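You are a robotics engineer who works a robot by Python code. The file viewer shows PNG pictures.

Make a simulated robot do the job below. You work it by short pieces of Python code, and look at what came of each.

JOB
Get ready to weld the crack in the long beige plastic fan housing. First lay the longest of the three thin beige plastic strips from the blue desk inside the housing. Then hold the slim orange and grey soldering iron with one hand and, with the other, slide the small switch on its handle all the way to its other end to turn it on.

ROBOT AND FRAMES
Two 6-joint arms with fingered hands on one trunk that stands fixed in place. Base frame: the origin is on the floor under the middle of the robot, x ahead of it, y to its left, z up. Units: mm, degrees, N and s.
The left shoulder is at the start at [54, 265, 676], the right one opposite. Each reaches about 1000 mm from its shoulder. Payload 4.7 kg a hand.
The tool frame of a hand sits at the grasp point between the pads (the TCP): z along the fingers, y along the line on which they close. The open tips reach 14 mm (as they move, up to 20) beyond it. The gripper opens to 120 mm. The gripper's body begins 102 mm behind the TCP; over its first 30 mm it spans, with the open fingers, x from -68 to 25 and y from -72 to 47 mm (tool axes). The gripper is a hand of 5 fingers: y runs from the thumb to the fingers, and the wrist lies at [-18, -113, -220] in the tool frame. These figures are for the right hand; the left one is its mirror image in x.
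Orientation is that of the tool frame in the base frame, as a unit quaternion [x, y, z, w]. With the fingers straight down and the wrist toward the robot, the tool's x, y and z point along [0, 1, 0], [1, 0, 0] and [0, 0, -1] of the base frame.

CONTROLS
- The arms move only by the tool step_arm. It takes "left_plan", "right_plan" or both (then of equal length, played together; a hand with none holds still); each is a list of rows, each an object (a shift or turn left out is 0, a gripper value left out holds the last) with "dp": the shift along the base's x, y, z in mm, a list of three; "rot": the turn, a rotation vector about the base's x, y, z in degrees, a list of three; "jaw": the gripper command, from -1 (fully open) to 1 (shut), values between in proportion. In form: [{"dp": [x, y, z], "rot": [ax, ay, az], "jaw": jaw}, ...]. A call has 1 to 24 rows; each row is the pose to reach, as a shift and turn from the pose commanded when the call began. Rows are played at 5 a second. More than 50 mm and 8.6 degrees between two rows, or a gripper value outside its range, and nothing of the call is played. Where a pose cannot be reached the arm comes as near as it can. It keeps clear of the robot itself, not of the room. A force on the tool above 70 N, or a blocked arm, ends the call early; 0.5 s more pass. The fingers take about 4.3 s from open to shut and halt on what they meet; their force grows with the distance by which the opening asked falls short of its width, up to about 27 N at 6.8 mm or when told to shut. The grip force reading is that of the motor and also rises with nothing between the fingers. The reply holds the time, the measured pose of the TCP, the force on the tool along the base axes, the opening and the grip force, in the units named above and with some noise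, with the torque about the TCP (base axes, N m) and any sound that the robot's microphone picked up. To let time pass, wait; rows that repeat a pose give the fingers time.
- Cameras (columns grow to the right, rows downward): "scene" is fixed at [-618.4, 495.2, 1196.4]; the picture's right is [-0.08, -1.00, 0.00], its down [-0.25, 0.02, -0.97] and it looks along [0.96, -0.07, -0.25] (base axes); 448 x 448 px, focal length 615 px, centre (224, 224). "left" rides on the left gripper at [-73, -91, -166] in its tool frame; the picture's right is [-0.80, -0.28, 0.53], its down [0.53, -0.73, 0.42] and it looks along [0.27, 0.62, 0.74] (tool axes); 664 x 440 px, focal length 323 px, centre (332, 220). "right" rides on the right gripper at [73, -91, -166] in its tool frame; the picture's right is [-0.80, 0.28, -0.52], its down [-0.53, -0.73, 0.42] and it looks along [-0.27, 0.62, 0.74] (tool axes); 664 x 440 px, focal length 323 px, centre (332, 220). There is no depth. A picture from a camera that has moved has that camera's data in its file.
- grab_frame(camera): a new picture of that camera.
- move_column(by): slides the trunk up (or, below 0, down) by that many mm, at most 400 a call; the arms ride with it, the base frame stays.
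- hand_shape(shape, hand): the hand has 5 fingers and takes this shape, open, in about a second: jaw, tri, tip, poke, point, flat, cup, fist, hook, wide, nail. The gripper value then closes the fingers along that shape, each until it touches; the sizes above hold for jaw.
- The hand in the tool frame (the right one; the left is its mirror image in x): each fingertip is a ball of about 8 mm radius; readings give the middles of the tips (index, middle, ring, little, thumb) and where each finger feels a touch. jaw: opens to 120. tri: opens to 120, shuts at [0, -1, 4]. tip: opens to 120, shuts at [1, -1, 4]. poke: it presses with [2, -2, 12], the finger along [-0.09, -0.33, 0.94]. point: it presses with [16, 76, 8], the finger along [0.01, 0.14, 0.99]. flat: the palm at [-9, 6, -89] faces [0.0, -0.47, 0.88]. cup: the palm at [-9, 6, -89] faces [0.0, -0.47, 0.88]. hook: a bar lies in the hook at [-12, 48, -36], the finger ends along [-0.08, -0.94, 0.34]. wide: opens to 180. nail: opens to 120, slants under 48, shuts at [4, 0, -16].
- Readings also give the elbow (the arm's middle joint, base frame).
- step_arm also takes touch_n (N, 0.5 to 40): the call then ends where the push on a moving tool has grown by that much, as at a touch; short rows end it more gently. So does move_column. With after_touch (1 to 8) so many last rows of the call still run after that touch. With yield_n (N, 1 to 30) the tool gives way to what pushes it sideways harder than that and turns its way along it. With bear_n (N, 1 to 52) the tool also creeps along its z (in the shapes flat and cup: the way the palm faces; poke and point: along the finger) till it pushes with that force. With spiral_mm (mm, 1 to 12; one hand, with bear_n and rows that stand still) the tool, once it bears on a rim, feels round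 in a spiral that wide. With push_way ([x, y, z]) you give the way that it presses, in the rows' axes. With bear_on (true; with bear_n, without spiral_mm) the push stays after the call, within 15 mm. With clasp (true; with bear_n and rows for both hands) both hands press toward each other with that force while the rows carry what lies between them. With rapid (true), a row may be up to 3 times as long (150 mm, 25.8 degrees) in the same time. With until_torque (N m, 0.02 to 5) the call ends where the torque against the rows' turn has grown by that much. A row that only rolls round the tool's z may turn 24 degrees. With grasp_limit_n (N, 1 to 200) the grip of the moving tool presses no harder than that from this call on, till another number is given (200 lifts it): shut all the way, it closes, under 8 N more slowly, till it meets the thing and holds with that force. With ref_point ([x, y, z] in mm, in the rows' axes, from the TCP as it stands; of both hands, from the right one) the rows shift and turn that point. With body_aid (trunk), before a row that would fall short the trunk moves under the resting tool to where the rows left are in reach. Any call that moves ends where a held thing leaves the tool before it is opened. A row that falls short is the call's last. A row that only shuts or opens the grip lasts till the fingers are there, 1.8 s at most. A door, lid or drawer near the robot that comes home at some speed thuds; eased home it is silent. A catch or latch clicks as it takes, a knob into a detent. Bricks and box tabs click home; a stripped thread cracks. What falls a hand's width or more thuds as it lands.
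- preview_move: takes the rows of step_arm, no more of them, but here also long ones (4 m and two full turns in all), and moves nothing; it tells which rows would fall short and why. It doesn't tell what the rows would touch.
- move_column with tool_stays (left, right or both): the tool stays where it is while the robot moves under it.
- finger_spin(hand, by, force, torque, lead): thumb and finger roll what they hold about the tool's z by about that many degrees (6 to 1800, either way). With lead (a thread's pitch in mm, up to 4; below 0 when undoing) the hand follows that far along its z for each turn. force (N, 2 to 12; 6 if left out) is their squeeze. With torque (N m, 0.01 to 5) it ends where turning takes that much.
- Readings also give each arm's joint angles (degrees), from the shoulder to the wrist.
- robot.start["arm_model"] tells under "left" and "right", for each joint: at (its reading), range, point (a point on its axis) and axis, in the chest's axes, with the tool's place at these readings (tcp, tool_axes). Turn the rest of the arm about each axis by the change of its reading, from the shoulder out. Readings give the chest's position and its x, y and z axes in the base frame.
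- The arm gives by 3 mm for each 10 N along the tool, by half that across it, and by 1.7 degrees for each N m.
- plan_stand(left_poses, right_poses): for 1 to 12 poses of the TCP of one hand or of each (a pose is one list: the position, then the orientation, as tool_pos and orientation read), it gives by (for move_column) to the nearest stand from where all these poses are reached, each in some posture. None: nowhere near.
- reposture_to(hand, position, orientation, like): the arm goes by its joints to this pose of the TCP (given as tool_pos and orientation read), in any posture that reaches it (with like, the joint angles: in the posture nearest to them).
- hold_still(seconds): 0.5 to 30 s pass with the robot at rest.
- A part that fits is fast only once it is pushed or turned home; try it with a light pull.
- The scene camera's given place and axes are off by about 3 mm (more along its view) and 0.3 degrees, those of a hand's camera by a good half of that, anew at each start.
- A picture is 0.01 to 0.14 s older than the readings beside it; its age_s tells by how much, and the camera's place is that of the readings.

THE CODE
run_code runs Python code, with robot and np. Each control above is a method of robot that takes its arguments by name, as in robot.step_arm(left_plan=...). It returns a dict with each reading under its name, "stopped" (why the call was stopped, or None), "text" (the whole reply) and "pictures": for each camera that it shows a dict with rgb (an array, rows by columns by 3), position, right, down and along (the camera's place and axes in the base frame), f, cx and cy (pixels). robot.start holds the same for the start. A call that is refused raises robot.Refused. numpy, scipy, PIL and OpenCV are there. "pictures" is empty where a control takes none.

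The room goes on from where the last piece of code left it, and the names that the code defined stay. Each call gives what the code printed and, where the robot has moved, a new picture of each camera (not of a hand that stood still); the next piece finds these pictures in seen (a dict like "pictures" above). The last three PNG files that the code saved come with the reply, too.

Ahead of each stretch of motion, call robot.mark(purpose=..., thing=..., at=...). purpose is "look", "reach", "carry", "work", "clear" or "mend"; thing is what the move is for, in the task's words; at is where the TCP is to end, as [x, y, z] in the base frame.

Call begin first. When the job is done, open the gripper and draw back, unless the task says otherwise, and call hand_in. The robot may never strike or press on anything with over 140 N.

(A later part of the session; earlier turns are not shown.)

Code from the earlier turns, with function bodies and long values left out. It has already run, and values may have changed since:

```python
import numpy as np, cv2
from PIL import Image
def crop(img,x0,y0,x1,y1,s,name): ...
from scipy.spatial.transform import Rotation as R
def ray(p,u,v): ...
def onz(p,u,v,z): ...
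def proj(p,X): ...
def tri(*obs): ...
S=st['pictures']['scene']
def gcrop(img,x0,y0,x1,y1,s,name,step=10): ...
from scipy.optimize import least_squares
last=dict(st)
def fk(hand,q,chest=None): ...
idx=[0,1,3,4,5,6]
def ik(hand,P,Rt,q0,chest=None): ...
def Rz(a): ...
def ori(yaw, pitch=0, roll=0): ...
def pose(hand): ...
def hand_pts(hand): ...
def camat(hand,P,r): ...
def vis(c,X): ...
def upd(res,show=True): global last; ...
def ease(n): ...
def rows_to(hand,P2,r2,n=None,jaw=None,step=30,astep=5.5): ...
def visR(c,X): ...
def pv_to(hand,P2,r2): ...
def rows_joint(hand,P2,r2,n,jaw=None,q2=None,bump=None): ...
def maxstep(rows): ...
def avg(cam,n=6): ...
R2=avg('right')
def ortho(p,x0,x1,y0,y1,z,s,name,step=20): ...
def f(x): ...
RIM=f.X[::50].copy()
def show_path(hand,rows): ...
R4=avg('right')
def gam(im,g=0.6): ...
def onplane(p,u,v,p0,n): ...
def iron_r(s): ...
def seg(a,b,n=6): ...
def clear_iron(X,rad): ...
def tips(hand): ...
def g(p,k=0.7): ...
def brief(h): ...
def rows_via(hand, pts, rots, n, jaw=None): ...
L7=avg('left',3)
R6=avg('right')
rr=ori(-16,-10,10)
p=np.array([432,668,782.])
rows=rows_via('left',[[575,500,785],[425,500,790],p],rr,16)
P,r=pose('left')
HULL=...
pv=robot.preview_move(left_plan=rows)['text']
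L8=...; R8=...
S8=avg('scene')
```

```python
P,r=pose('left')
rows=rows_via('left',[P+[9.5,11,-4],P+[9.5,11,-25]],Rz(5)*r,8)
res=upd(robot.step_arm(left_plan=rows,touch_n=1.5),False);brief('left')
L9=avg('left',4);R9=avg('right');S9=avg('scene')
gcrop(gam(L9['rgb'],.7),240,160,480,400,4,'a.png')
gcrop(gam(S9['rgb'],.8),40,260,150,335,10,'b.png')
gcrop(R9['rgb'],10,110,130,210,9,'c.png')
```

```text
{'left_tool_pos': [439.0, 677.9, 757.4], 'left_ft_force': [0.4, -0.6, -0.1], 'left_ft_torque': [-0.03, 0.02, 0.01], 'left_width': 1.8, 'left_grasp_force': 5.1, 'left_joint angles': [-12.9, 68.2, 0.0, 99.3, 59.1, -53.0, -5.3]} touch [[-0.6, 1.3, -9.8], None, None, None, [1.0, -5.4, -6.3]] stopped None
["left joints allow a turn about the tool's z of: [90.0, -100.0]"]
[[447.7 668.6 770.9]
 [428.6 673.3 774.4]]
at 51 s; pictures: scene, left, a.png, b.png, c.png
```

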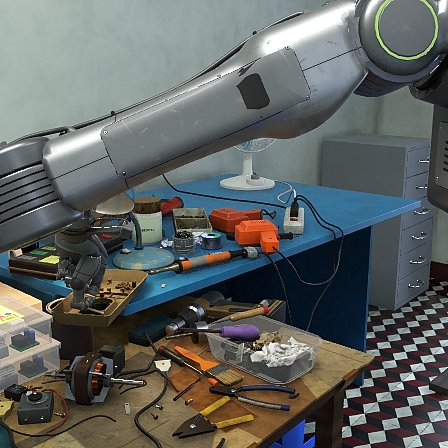

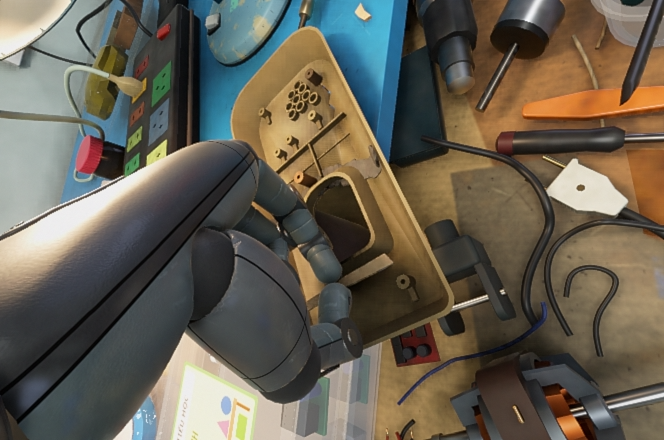

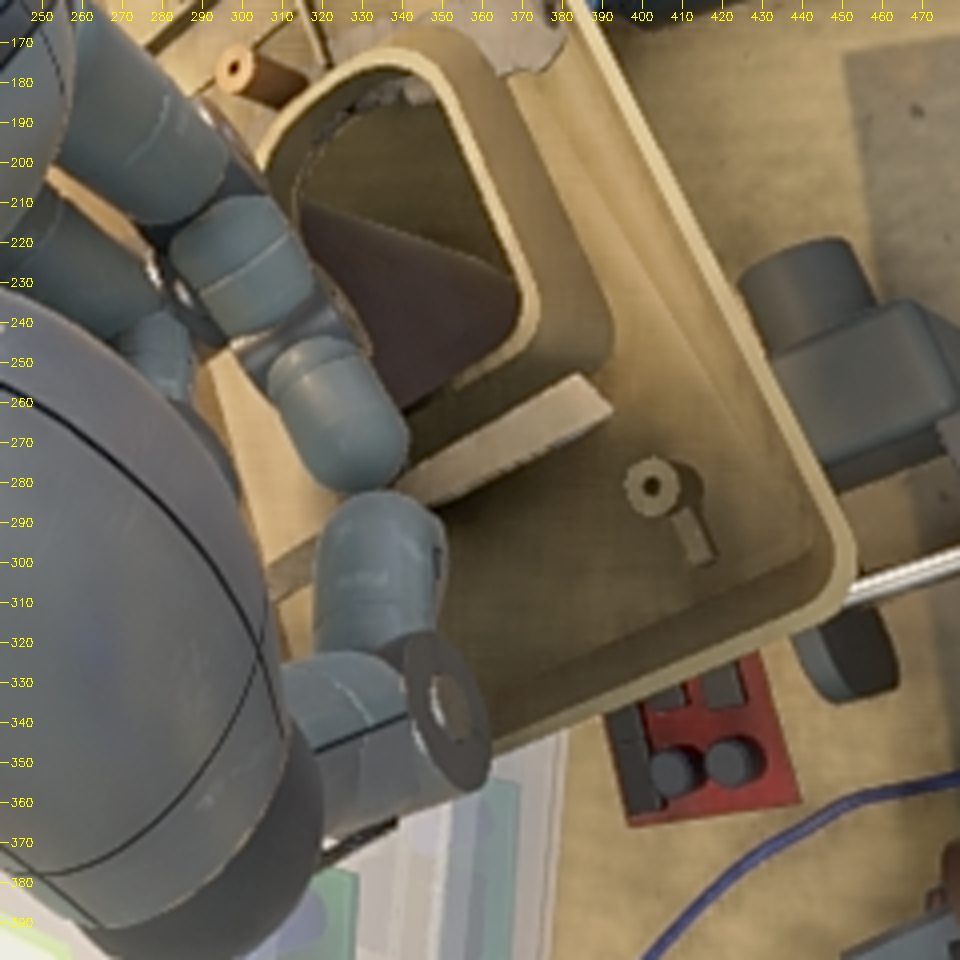

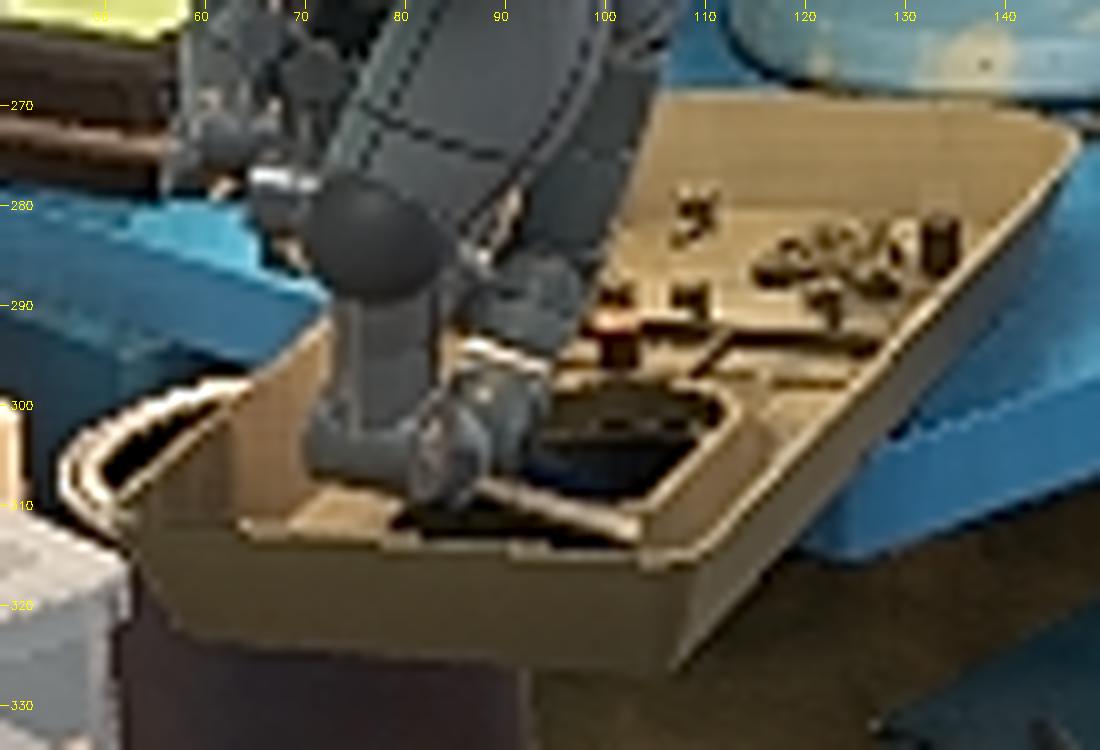

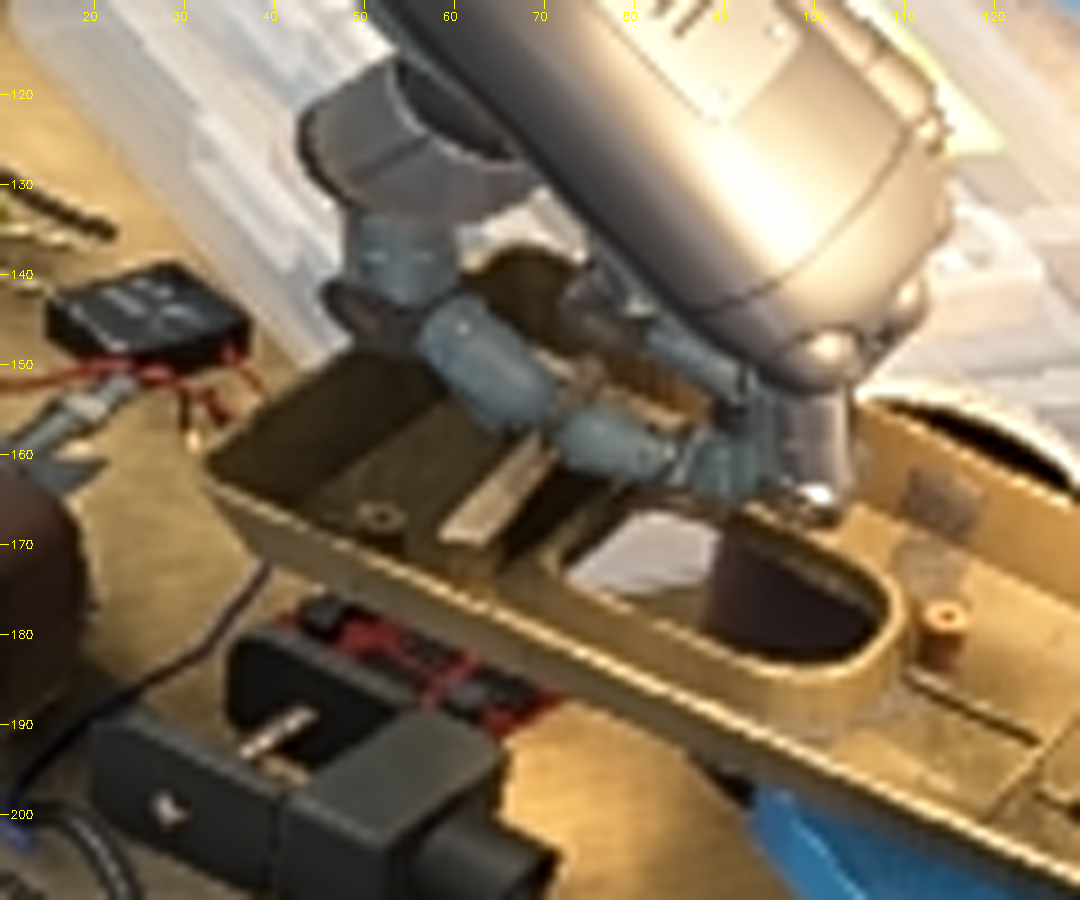

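```python
P,r=pose('left')
robot.mark(purpose='clear',thing='longest beige plastic strip',at=(P+[0,0,30]).tolist())
res=upd(robot.step_arm(left_plan=[dict(jaw=0.77)]),False);brief('left')
L9=avg('left',4);R9=avg('right')
gcrop(gam(L9['rgb'],.7),240,160,480,400,4,'a.png')
gcrop(R9['rgb'],10,110,130,210,9,'c.png')
```

```text
{'left_tool_pos': [439.5, 677.6, 757.0], 'left_ft_force': [0.3, 0.3, 0.6], 'left_ft_torque': [0.0, 0.0, -0.03], 'left_width': 13.3, 'left_grasp_force': 0.0, 'left_joint angles': [-12.8, 68.1, 0.0, 99.3, 59.0, -53.1, -5.3]} touch None stopped None
["left joints allow a turn about the tool's z of: [90.0, -100.0]"]
[[455.5 668.5 767.7]
 [424.5 673.9 774.5]]
at 53 s; pictures: scene, left, a.png, c.png
```

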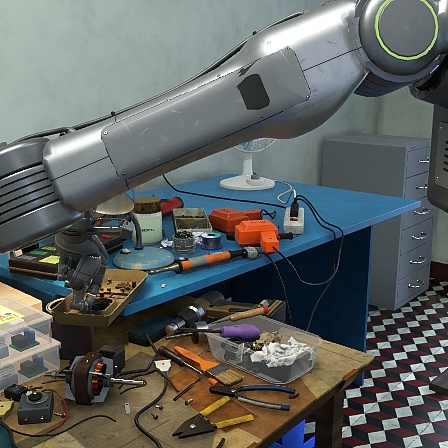

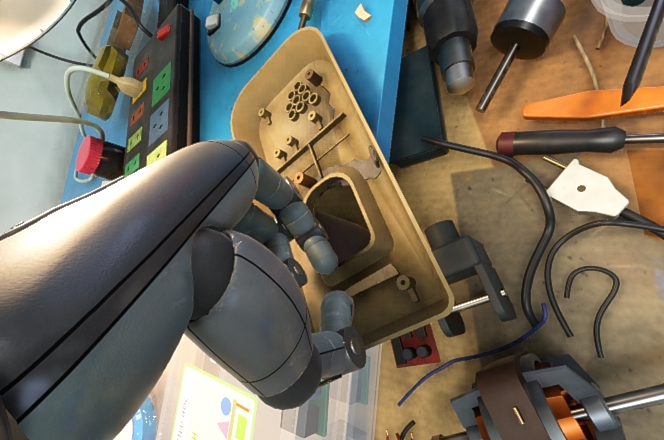

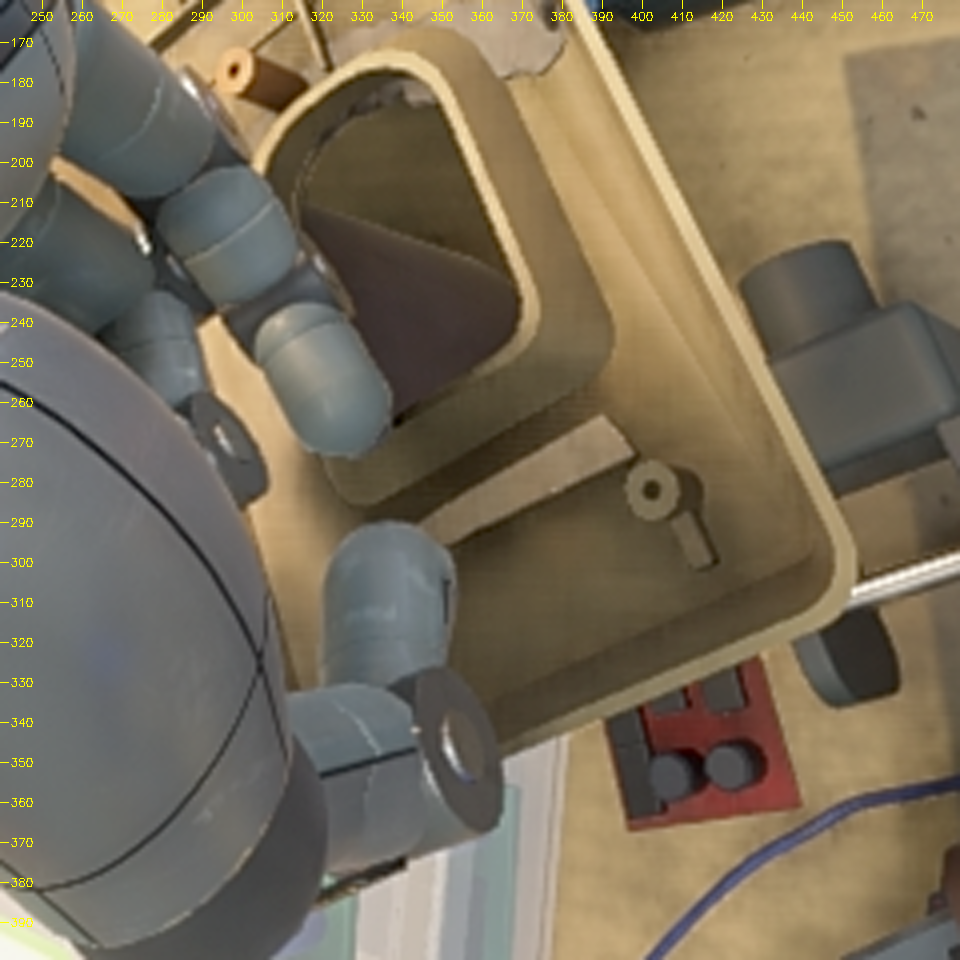

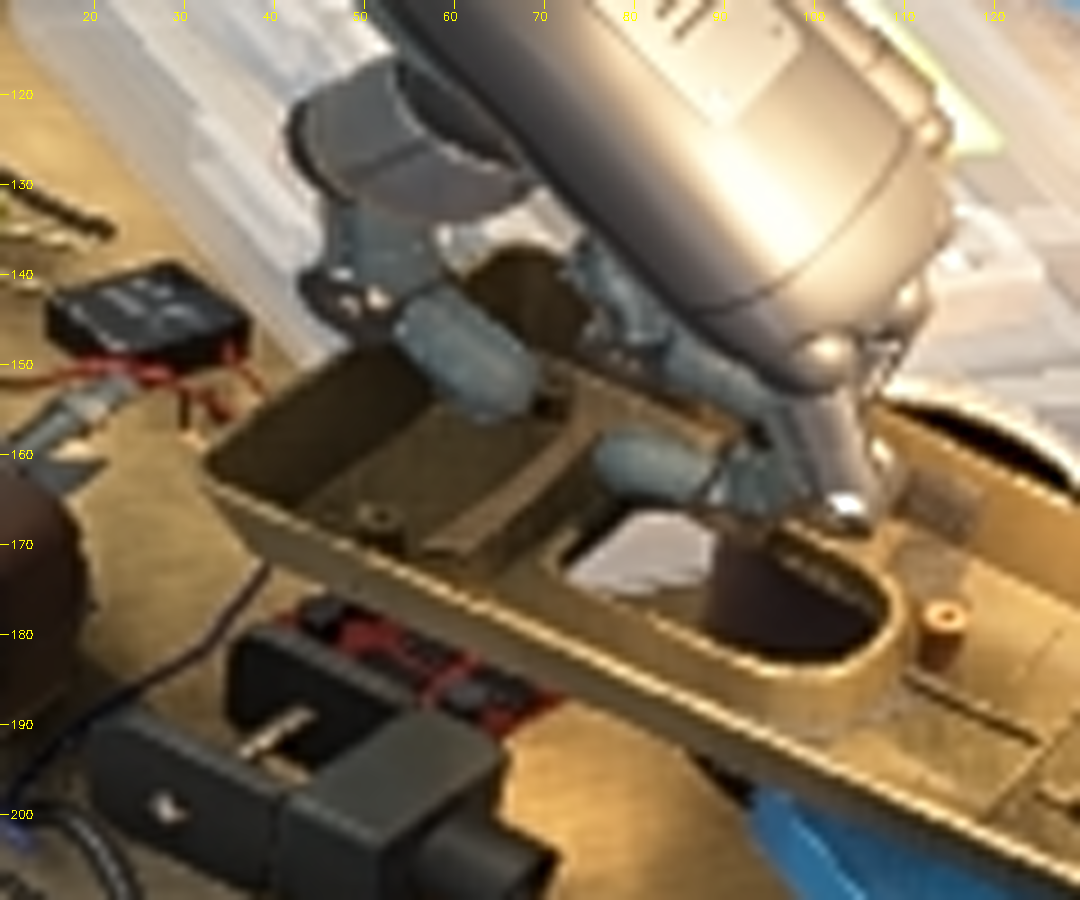

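```python
P,r=pose('left');rr=ori(17,-3,0);p=np.array([418,645,870.])
rv=(rr*r.inv()).as_rotvec(degrees=True)
rows=rows_via('left',[P+[-5,0,70],p],rr,10)
for x,t in zip(rows,ease(10)): x['rot']=(rv*t**1.6).tolist()
def lampclear(rows):
    P,r=pose('left')
    return [round(min(np.linalg.norm(RIM-(P+x['dp']+(R.from_rotvec(x['rot'],degrees=True)*r).apply(c)),axis=1).min()-rad for c,rad in HULL)) for x in rows]
print(maxstep(rows),lampclear(rows),proj(camat('left',p,rr),[600,700,750]))
pv=robot.preview_move(left_plan=rows)['text'];print(pv)
if pv.startswith('every row'):
    robot.mark(purpose='clear',thing='longest beige plastic strip',at=p.tolist())
    res=upd(robot.step_arm(left_plan=rows),False);brief('left')
    L10=avg('left',4);R10=avg('right')
    _=ortho(g(L10,.9),370,680,520,760,749.5,3.5,'a.png',10)
    gcrop(R10['rgb'],10,110,130,210,9,'c.png')
```

```text
(np.float64(15.1), np.float64(4.5)) [101, 94, 87, 78, 72, 68, 60, 56, 55, 55] [338.4 175.5]
every row is in reach
left fingertips at the last pose, as now bent (base frame): [[435.0, 646.0, 885.0], [413.0, 654.0, 928.0], [406.0, 673.0, 939.0], [399.0, 685.0, 946.0], [403.0, 638.0, 889.0]]
{'left_tool_pos': [419.3, 644.5, 870.6], 'left_ft_force': [0.2, -0.8, -0.9], 'left_ft_torque': [-0.04, 0.01, 0.0], 'left_width': 13.3, 'left_grasp_force': 0.0, 'left_joint angles': [-35.4, 100.9, 0.0, 116.2, 45.8, -32.0, 67.5]} touch None stopped None
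["left joints allow a turn about the tool's z of: [10.0, -60.0]"]
[[435.7 645.4 884.2]
 [404.8 636.6 887.2]]
at 56 s; pictures: scene, left, a.png, c.png
```

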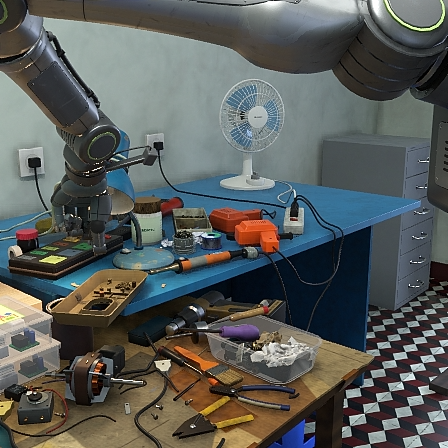

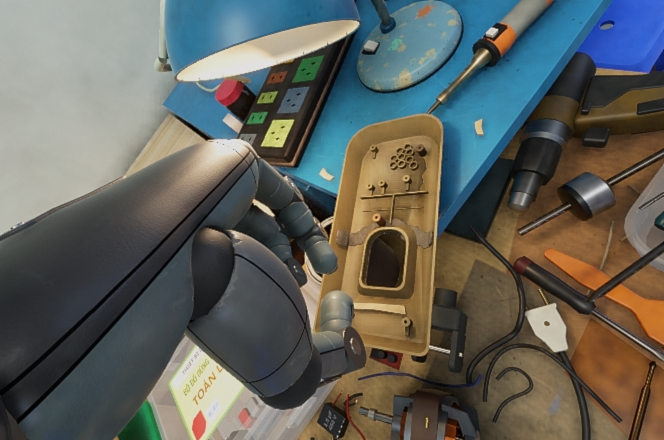

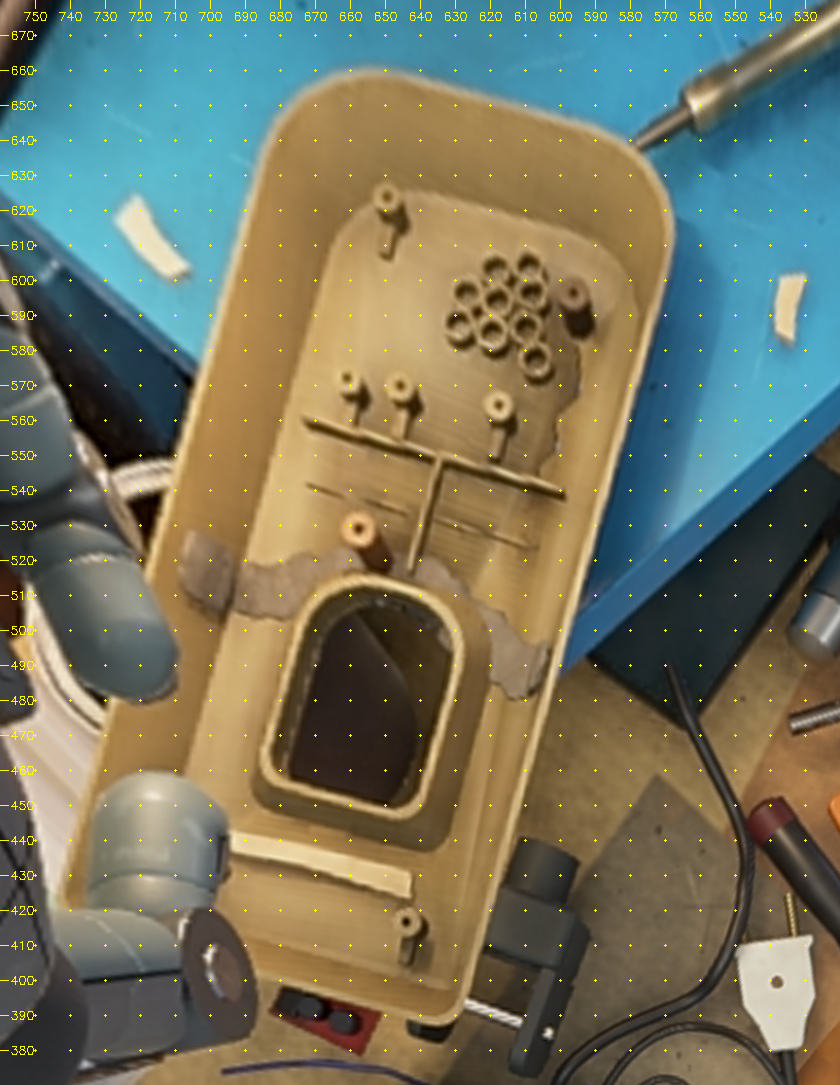

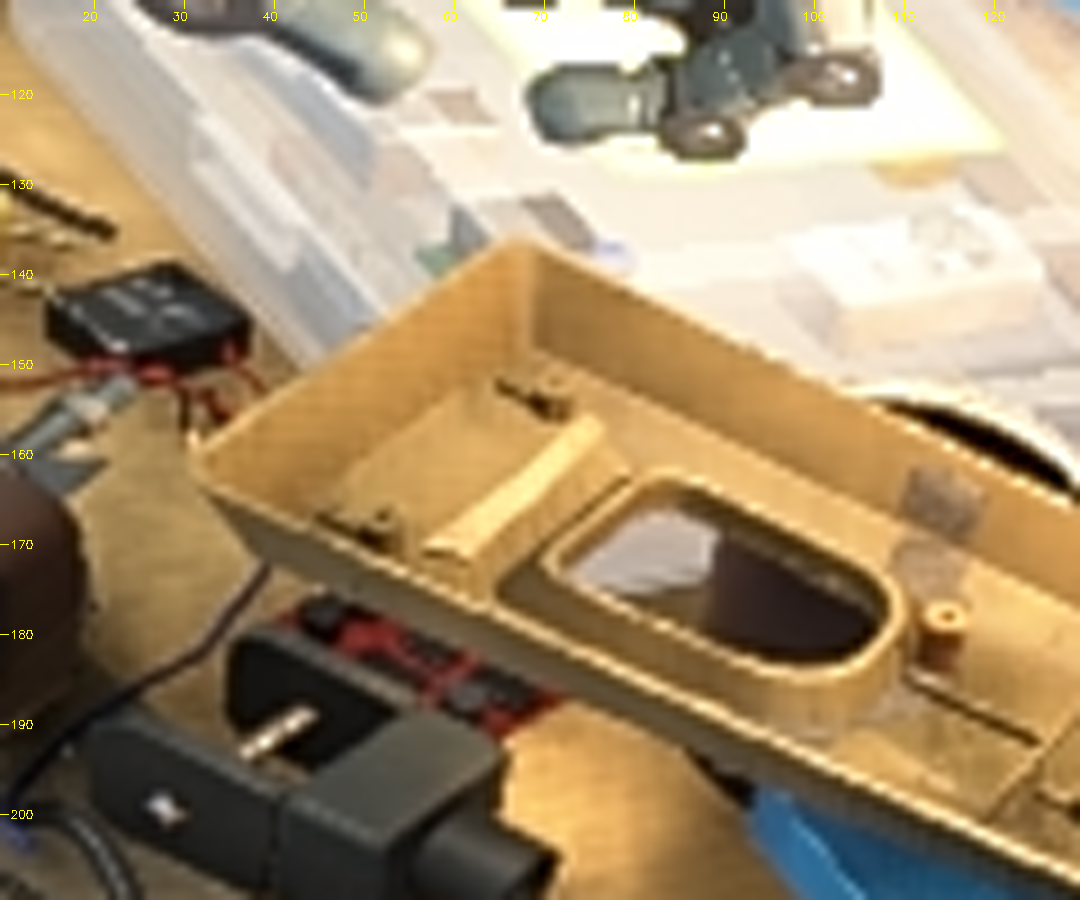

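```python
def hull(hand,shape):
    sx=-1 if hand=='right' else 1
    H=[([18,-113,-220],55),([18,-80,-176],38),([0,-40,-145],24),([45,-40,-145],24),([-5,0,-115],22),([22,0,-115],22),([48,0,-115],22),([-10,30,-82],19),([20,30,-82],19),([50,28,-85],19),([-73,-91,-176],28),([-8,-35,-90],22),
       ([30,-2,-45],9),([31,28,-41],9),([46,-3,-55],9),([50,20,-52],9)]
    if shape=='tri': H+=[([-7,20,0],9),([13,20,0],9),([-7,45,-35],10),([13,45,-35],10),([0,-22,0],10),([0,-40,-40],12)]
    else: H+=[([11,2,-37],9),([12,32,-35],9),([0,-45,-60],12),([10,-20,-45],10)]
    if shape=='point':H+=[([-15,65,-40],9)]
    if shape=='poke':H+=[([-6,25,-35],9)]
    return np.array([h[0] for h in H],float)*[sx,1,1],np.array([h[1] for h in H],float)
KN=np.array([75,0,-18.])
def evalcfg(x,shape,verbose=False,KN=KN):
    qL=np.zeros(7);qL[idx]=x[:6];qR=np.zeros(7);qR[idx]=x[6:]
    pL,rL,ptL,_=fk('left',qL);pR,rR,ptR,_=fk('right',qR)
    tipT,fd={'point':([16,75,1],[0.01,0.14,0.99]),'poke':([2.6,0.4,5],[-0.09,-0.33,0.94])}[shape]
    ball=pR+rR.apply(tipT);kn=pL+rL.apply(KN)
    o=list(ball-(pL+rL.apply(KN+[0,0,-6])))
    h=lambda v:max(v,0)
    cL,radL=hull('left','tri');cR,radR=hull('right',shape);WL=pL+rL.apply(cL);WR=pR+rR.apply(cR)
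    dh=(np.linalg.norm(WL[:,None]-WR[None],axis=2)-radL[:,None]-radR[None]).min()
    I=pL+rL.apply([[s,0,0] for s in range(-100,185,10)]);di=(np.linalg.norm(I[:,None]-WR[None],axis=2)-radR[None]).min()-10
    f=rL.inv().apply(rR.apply(fd));cam=rL.inv().apply(camat('right',pR,rR)['position']-kn);cam/=np.linalg.norm(cam)
    rear=pL+rL.apply([-125,0,0]);ax=rL.apply([1,0,0])
    o+=[h(28-dh),h(22-di),h(abs(qL[5])-100),h(abs(qR[5])-100),h(-3-qL[1]),h(-7-qR[1]),h(30-qR[3]),h(850-pL[2]),h(830-rear[2]),
        15*(f[0]+0.6),10*f[1],8*(cam[2]+0.7),0.02*np.linalg.norm(rear-[773,309,764]),0.05*np.degrees((rL*ori(32).inv()).magnitude()),8*ax[2]]
    if verbose:print(shape,'qL',qL,'qR',qR,'\n pL',pL,'axis',ax*10,'Lz',rL.apply([0,0,10]),'pR',pR,'Rz',rR.apply([0,0,10]),'Ry',rR.apply([0,10,0]),'\n dh',round(dh),'di',round(di),'finger',f*10,'cam',cam*10,'rear',rear)
    return np.array(o)
sol={}
for shape in('point','poke'):
    s=least_squares(evalcfg,[37,5,100,35,-100,-20,45,-6,70,40,-80,0],args=(shape,));sol[shape]=s.x;print(round(s.cost,1));evalcfg(s.x,shape,True)
```

```text
35.0
point qL [  36.1   13.9    0.    98.7   40.1 -100.1  -66.4] qR [ 71.4  -7.3   0.   41.1  37.  -88.7 -23. ] 
 pL [699.9 204.2 879.4] axis [9.2 0.8 4. ] Lz [ 3.8  1.6 -9.1] pR [735.3 133.4 937.2] Rz [-3.2  0.4 -9.5] Ry [ 5.   8.6 -1.3] 
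 dh 28 di 40 finger [-6.  -0.8  8. ] cam [ 0.   3.4 -9.4] rear [585.5 194.7 830. ]
34.0
poke qL [  42.7   20.     0.    78.7   59.8 -100.1  -86.1] qR [ 69.1  -6.8   0.   29.9  60.5 -59.5 -38.9] 
 pL [728.3 218.1 871.8] axis [ 9.2 -2.1  3.3] Lz [ 3.3 -0.5 -9.4] pR [792.  199.7 922.8] Rz [-1.4  4.9 -8.6] Ry [5.7 7.5 3.3] 
 dh 28 di 22 finger [-5.9 -1.   8. ] cam [-0.2  6.4 -7.7] rear [613.4 244.  830. ]
at 56 s; pictures: none, as the robot has not moved
```

```python
robot.mark(purpose='reach',thing='soldering iron',at=[719,430,766])
res=upd(robot.hand_shape(shape='tri',hand='left'),False);print(last['left_fingertips'])
def rows_jbez(hand,Qs,n,jaw=None):
    P,r=pose(hand);q1=np.array(last[hand+'_joint angles'])
    p0,r0,_,_=fk(hand,q1);off=P-p0;ro=(r*r0.inv()).as_rotvec();out=[]
    for t in ease(n):
        c=[q1]+[np.array(q,float) for q in Qs]
        while len(c)>1:c=[a+(b-a)*t for a,b in zip(c[:-1],c[1:])]
        p,rr,_,_=fk(hand,c[0]);p=p+off*(1-t);rr=R.from_rotvec(ro*(1-t))*rr
        d=dict(dp=(p-P).tolist(),rot=(rr*r.inv()).as_rotvec(degrees=True).tolist())
        if jaw is not None:d['jaw']=jaw
        out.append(d)
    return out
HULL+=[([-7,75,-30],10),([13,75,-30],10),([13,68,5],9),([50,25,-50],10)]
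rr=ori(32);p=np.array([712,426,812.])
rows=rows_via('left',[[440,490,850],[600,420,850],p],rr,20,jaw=0.1);print(maxstep(rows),lampclear(rows));show_path('left',rows)
print(robot.preview_move(left_plan=rows)['text'])
```

```text
[[-8.4, 65.0, 4.8], [11.3, 63.0, 4.2], [30.4, -8.3, -67.3], [43.2, -10.4, -73.3], [-1.0, -66.7, 3.3]]
(np.float64(25.3), np.float64(1.0)) [52, 50, 47, 45, 45, 43, 36, 30, 28, 31, 39, 51, 64, 77, 90, 103, 113, 122, 128, 133]
[421.2 631.4 868.9] low [502.2 637.9 852.6] el [  47.5  694.9 1260.9] wr [ 319.3  618.  1095. ] [-31.   96.1   0.  118.   47.2 -38.3  63.5] 0
[424.8 615.9 866.9] low [505.7 623.1 850.7] el [  40.4  696.6 1229.4] wr [ 322.5  601.3 1092.8] [-26.9  91.6   0.  120.2  46.6 -44.8  61.8] 0
[430.1 598.5 864.7] low [511.  606.6 848.7] el [  37.4  695.8 1192. ] wr [ 327.5  582.6 1090.4] [-22.4  86.5   0.  122.4  45.7 -52.1  60.2] 0
[437.6 579.9 862.4] low [518.5 589.  846.6] el [  39.9  691.3 1149.7] wr [ 334.7  562.5 1087.9] [-17.7  80.9   0.  124.4  44.3 -59.9  58.5] 0
[447.5 560.7 860.1] low [528.2 571.  844.5] el [  48.8  682.  1104.7] wr [ 344.2  541.8 1085.3] [-12.9  74.9   0.  126.   42.5 -67.7  56.8] 0
[459.8 541.6 857.8] low [540.5 553.1 842.4] el [  64.2  667.5 1059.4] wr [ 356.2  520.9 1082.6] [ -8.2  68.6   0.  127.   40.2 -75.4  54.8] 0
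[474.6 523.1 855.4] low [555.1 535.8 840.3] el [  84.9  647.6 1016.8] wr [ 370.7  500.5 1079.9] [ -3.6  62.2   0.  127.4  37.3 -82.5  52.6] 0
[491.7 505.6 853. ] low [572.1 519.6 838.2] el [109.3 623.5 979. ] wr [ 387.5  481.1 1077.2] [  0.6  56.1   0.  127.1  33.9 -88.6  50.2] 0
[510.8 489.5 850.5] low [590.9 504.8 835.9] el [135.2 596.5 947.7] wr [ 406.2  463.  1074.3] [  4.5  50.3   0.  126.   30.  -93.4  47.5] 0
[531.4 475.1 847.8] low [611.3 491.7 833.6] el [161.1 568.6 923.3] wr [ 426.6  446.5 1071.3] [  8.1  45.    0.  124.3  25.9 -96.9  44.9] 0
[553.1 462.5 845. ] low [632.7 480.5 831. ] el [185.6 541.6 905.5] wr [ 448.   431.9 1068. ] [ 11.2  40.4   0.  121.9  21.8 -99.1  42.4] 0
[575.3 451.9 841.9] low [654.7 471.2 828.2] el [208.1 516.9 893.6] wr [ 470.   419.3 1064.5] [  14.1   36.5    0.   119.    18.  -100.1   40.3] 0
[597.4 443.3 838.5] low [676.6 463.9 825. ] el [228.4 495.1 886.5] wr [ 492.   408.8 1060.8] [  16.7   33.2    0.   115.8   14.5 -100.2   38.6] 0
[618.9 436.7 834.8] low [697.8 458.4 821.7] el [246.5 476.7 882.9] wr [ 513.4  400.2 1056.8] [ 19.1  30.7   0.  112.3  11.6 -99.6  37.3] 0
[639.4 431.8 830.9] low [718.  454.7 818. ] el [262.4 461.5 882.1] wr [ 533.8  393.6 1052.5] [ 21.2  28.6   0.  108.8   9.1 -98.4  36.5] 0
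[658.3 428.6 826.9] low [736.6 452.5 814.2] el [276.3 449.3 883. ] wr [ 552.6  388.7 1048.2] [ 23.1  27.1   0.  105.3   7.2 -97.   36.1] 0
[675.2 426.6 822.8] low [753.3 451.6 810.3] el [288.2 439.8 885. ] wr [ 569.5  385.2 1043.8] [ 24.7  25.9   0.  101.9   5.6 -95.5  35.9] 0
[690.  425.8 818.8] low [767.7 451.6 806.6] el [298.3 432.4 887.6] wr [ 584.2  383.  1039.6] [ 26.2  25.1   0.   98.8   4.4 -94.   35.8] 0
[702.3 425.7 815.2] low [779.8 452.2 803. ] el [306.5 426.8 890.3] wr [ 596.6  381.7 1035.7] [ 27.3  24.4   0.   96.1   3.5 -92.5  35.9] 0
[712. 426. 812.] low [789.4 453.1 800. ] el [312.9 422.8 892.8] wr [ 606.3  381.1 1032.3] [ 28.3  24.    0.   93.8   2.8 -91.3  36. ] 0
every row is in reach
left fingertips at the last pose, as now bent (base frame): [[771.0, 454.0, 808.0], [758.0, 470.0, 808.0], [688.0, 448.0, 879.0], [679.0, 458.0, 886.0], [655.0, 391.0, 810.0]]
at 57 s; pictures: scene, left
```

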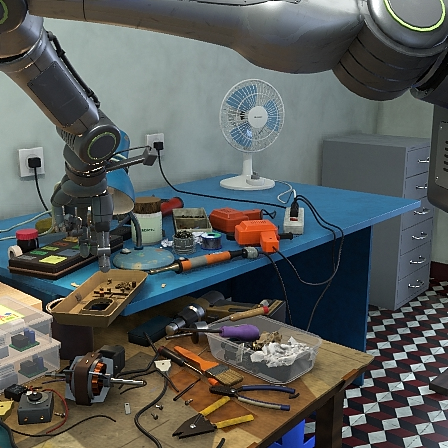

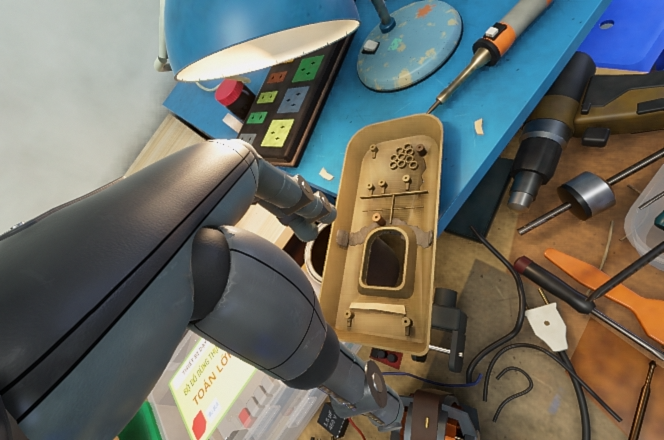

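```python
rows=rows_via('left',[[425,470,850],[600,410,845],p],rr,22,jaw=0.1);print(min(lampclear(rows)))
pv=robot.preview_move(left_plan=rows)['text'];print(pv[:80])
if pv.startswith('every row'):
    res=upd(robot.step_arm(left_plan=rows,grasp_limit_n=200),False);brief('left');print(last['left_fingertips'])
    L11=avg('left',4);R11=avg('right')
    _=ortho(g(L11,.9),640,820,290,520,762.5,5,'a.png',10)
    gcrop(gam(R11['rgb'],.8),130,200,290,380,5,'c.png')
```

```text
41
every row is in reach
left fingertips at the last pose, as now bent (base frame)
{'left_tool_pos': [710.5, 425.3, 812.9], 'left_ft_force': [0.2, 0.4, 0.6], 'left_ft_torque': [0.0, 0.03, -0.03], 'left_width': 54.4, 'left_grasp_force': 0.1, 'left_joint angles': [28.1, 24.3, 0.0, 94.7, 3.0, -91.8, 36.1]} touch None stopped None
["left joints allow a turn about the tool's z of: [140.0, -60.0]"]
[[745.1 434.8 807.6]
 [678.6 405.2 809.1]]
[[-10.2, 34.4, 5.3], [9.5, 34.6, 4.3], [30.2, -7.4, -64.3], [43.2, -10.4, -73.3], [-0.2, -37.7, 3.8]]
at 62 s; pictures: scene, left, a.png, c.png
```

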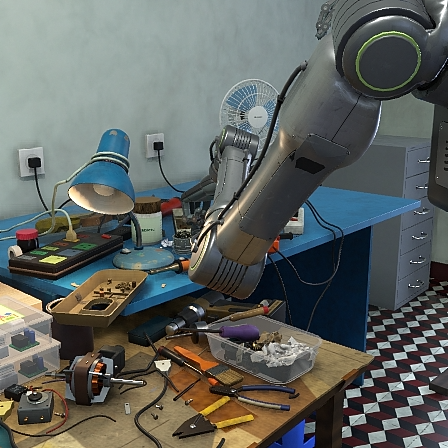

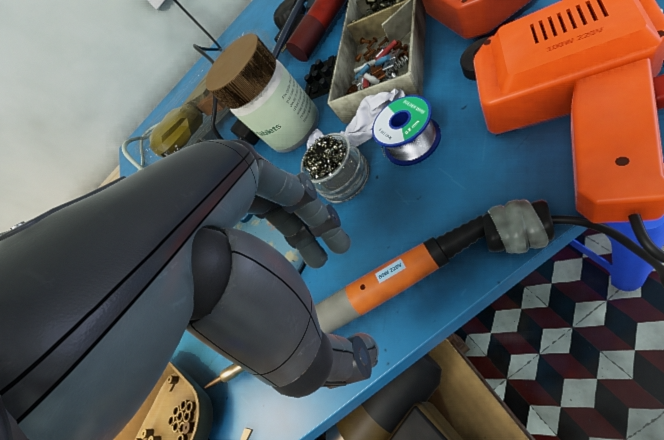

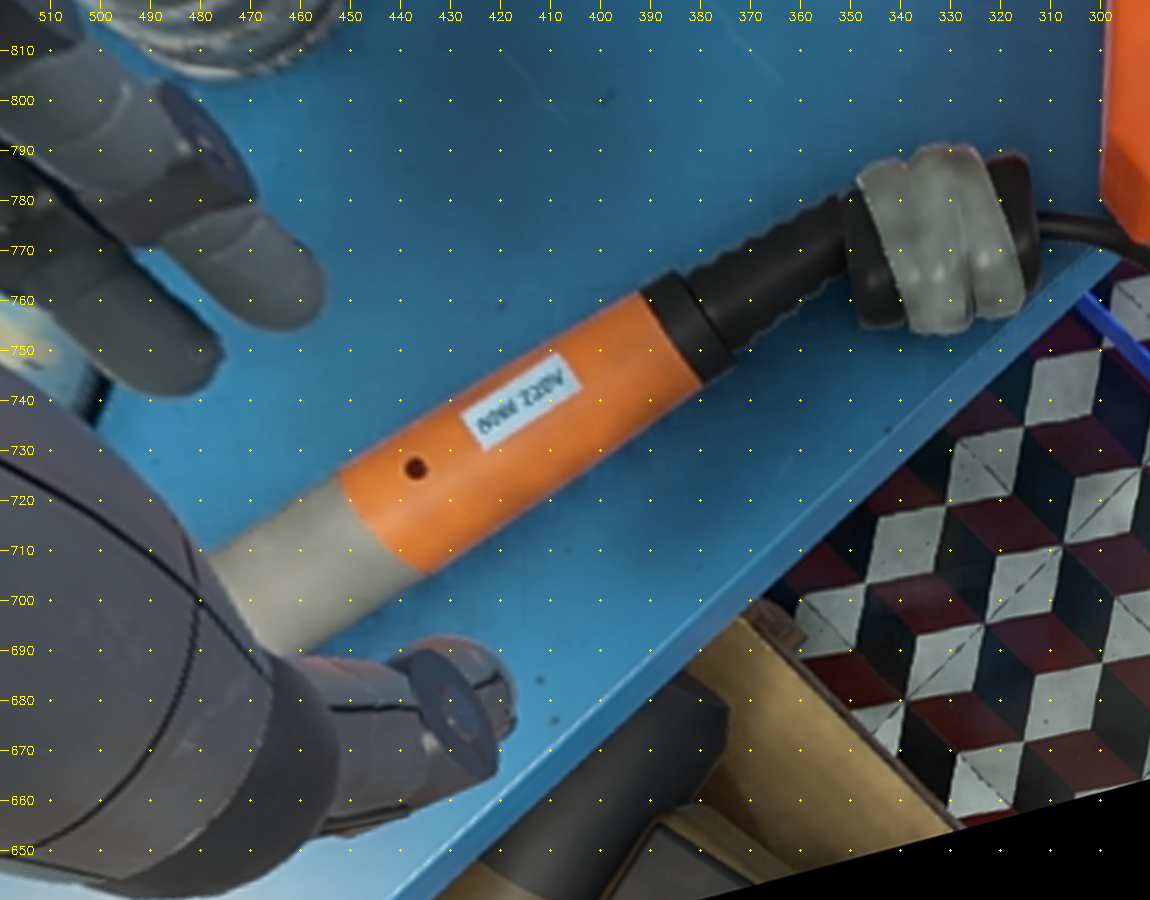

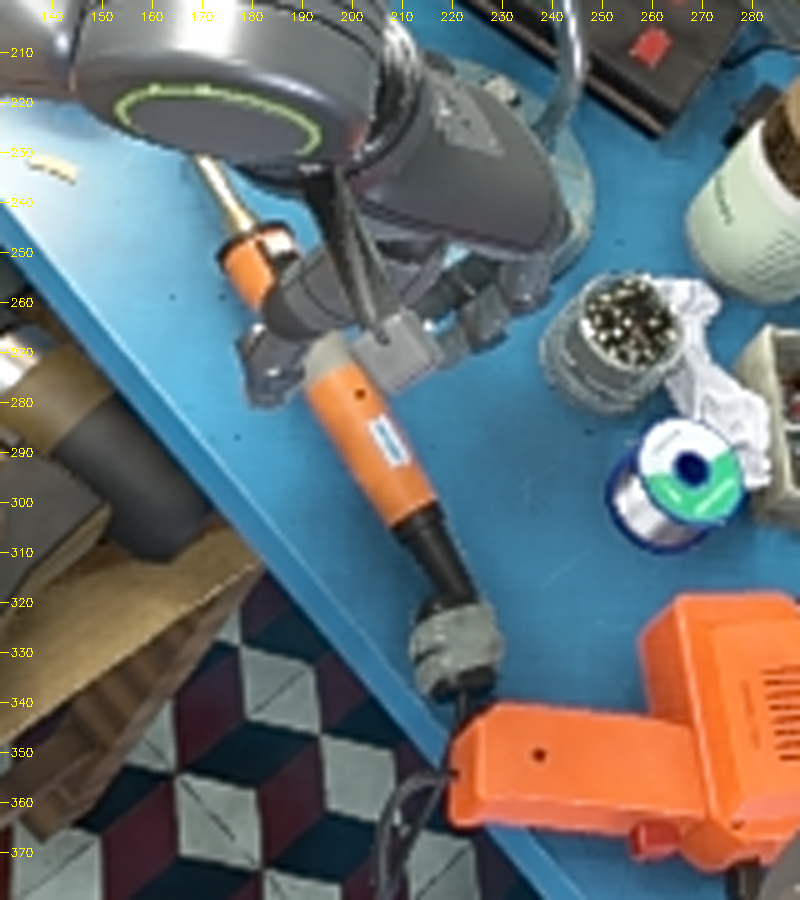

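```python
print('tip',tri((L11,205.5,386.5),(R2,183,169)),'dot',tri((L11,362.5,287.5),(S,208.7,253.7),(R11,201.7,278.5)))
P,r=pose('left');rr=ori(32.5);p=np.array([722.5,430.5,766.5])
rows=rows_via('left',[p+[0,0,35],p],rr,7)
res=upd(robot.step_arm(left_plan=rows),False);brief('left')
L12=avg('left',3);_=ortho(g(L12,.8),660,800,350,500,762.5,6,'a.png',10)
```

```text
tip (array([626.6, 584.5, 758.5]), [0.3, 0.3]) dot (array([721.9, 428.7, 776.9]), [0.3, 0.7, 0.7])
{'left_tool_pos': [722.7, 431.2, 766.8], 'left_ft_force': [0.6, -0.2, -0.8], 'left_ft_torque': [0.02, -0.01, 0.02], 'left_width': 54.4, 'left_grasp_force': 0.1, 'left_joint angles': [27.3, 22.7, 0.0, 87.8, 1.3, -84.2, 36.3]} touch None stopped None
["left joints allow a turn about the tool's z of: [120.0, -110.0]"]
[[757.2 441.  761.6]
 [691.  410.8 763. ]]
at 64 s; pictures: scene, left, a.png
```

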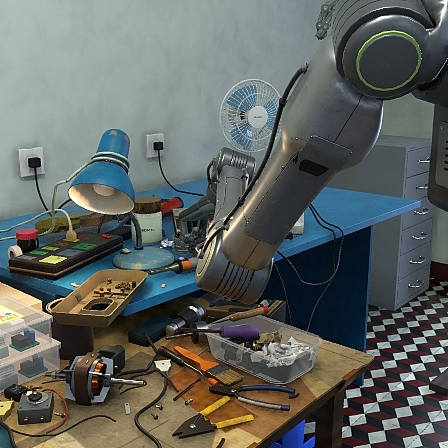

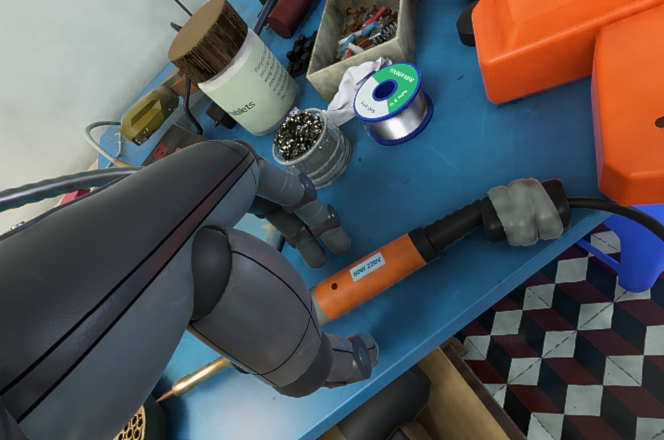

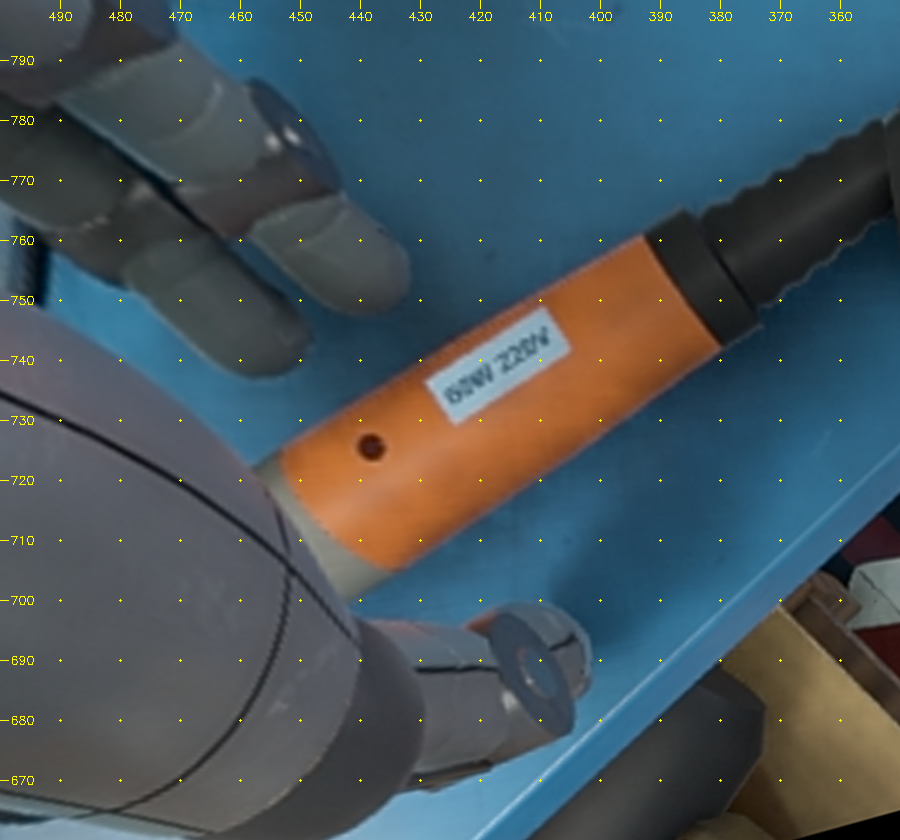

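```python
GP,GR=pose('left')
res=upd(robot.step_arm(left_plan=[dict(jaw=1)]*3),False);brief('left');print(last['left_fingertips'])
L12=avg('left',3);_=ortho(g(L12,.8),660,800,350,500,762.5,6,'a.png',10)
```

```text
{'left_tool_pos': [722.4, 431.4, 767.1], 'left_ft_force': [0.1, 0.1, 1.4], 'left_ft_torque': [0.03, 0.01, -0.03], 'left_width': 16.1, 'left_grasp_force': 27.3, 'left_joint angles': [27.3, 22.7, 0.0, 87.8, 1.2, -84.2, 36.2]} touch [[-10.0, 12.1, 5.2], [9.2, 11.9, 4.6], None, None, [-0.7, -12.2, 5.1]] stopped None
["left joints allow a turn about the tool's z of: [120.0, -110.0]"]
[[742.6 432.4 762.1]
 [707.6 421.9 764.1]]
[[-10.0, 17.6, 5.0], [10.3, 17.1, 5.5], [28.7, -7.3, -74.5], [43.2, -7.5, -82.4], [-0.1, -17.6, 3.0]]
at 66 s; pictures: scene, left, a.png
```

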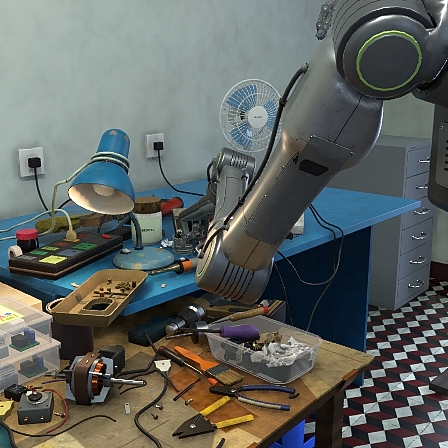

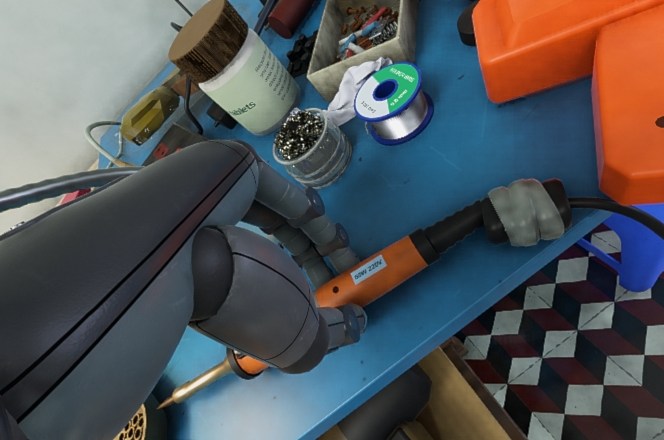

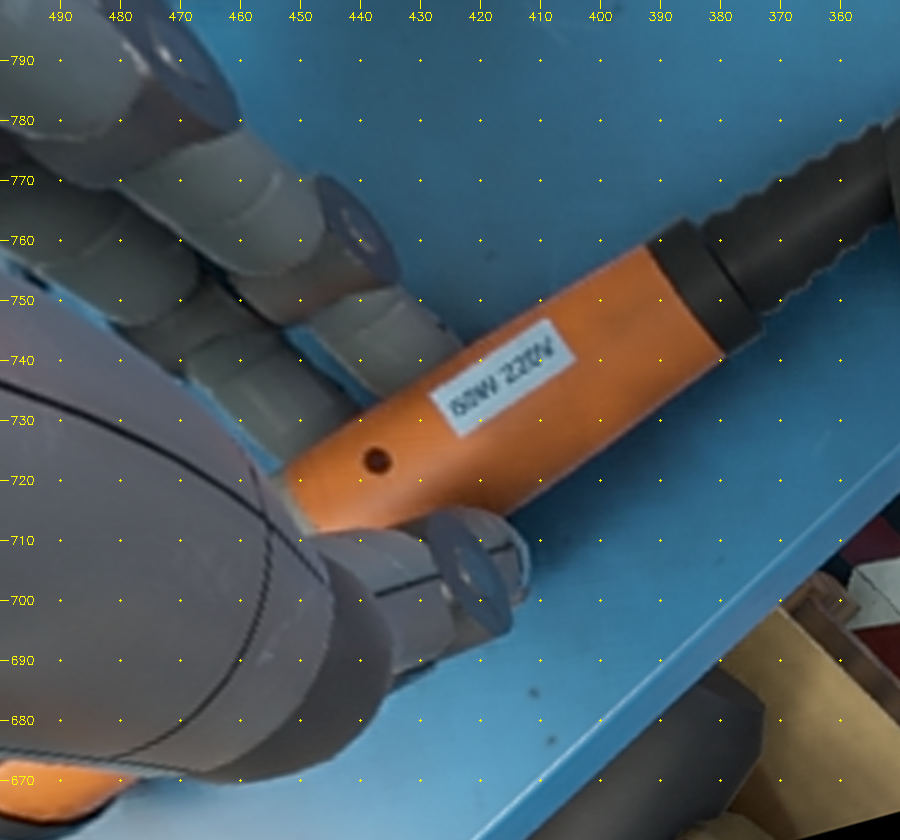

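```python
GP,GR=pose('left')
s=least_squares(evalcfg,sol['point'],args=('point',False,np.array([72,0,-14.])));evalcfg(s.x,'point',True,np.array([72,0,-14.]))
qL=np.zeros(7);qL[idx]=s.x[:6];qR=np.zeros(7);qR[idx]=s.x[6:]
HP,HR,_,_=fk('left',qL)
robot.mark(purpose='carry',thing='soldering iron',at=HP.tolist())
p=GP+[-14,-35,55];rr=Rz(-14)*GR
rows=rows_via('left',[GP+[0,-2,40],p],rr,8)
rv=(rr*GR.inv()).as_rotvec(degrees=True)
for x,t in zip(rows,ease(8)): x['rot']=(rv*t**1.7).tolist()
res=upd(robot.step_arm(left_plan=rows),False);brief('left')
R12=avg('right',3);Image.fromarray(R12['rgb']).save('a.png')
```

```text
point qL [  43.3   17.2    0.    83.4   44.  -100.1  -85.4] qR [ 73.8  -5.4   0.   29.9  43.8 -74.5 -26.9] 
 pL [753.5 229.6 880. ] axis [ 9.  -1.9  4. ] Lz [ 4.3  1.6 -8.9] pR [778.7 142.5 922.2] Rz [-2.7  1.9 -9.4] Ry [5.8 8.2 0. ] 
 dh 28 di 36 finger [-6.  -0.7  7.9] cam [ 0.5  4.1 -9.1] rear [641.5 253.6 830. ]
{'left_tool_pos': [717.6, 417.8, 806.7], 'left_ft_force': [0.4, 0.3, -0.1], 'left_ft_torque': [0.03, 0.0, -0.01], 'left_width': 1.3, 'left_grasp_force': 0.2, 'left_joint angles': [28.1, 24.1, 0.0, 93.4, 5.4, -88.6, 31.4]} touch None stopped stopped in row 5 (left hand): the held thing left the tool; the commanded pose is now the measured one
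["left joints allow a turn about the tool's z of: [130.0, -70.0]", 'stopped in row 5 (left hand): the held thing left the tool; the commanded pose is now the measured one']
[[732.7 414.5 801.2]
 [708.9 413.8 803.9]]
at 68 s; pictures: scene, left, a.png
```

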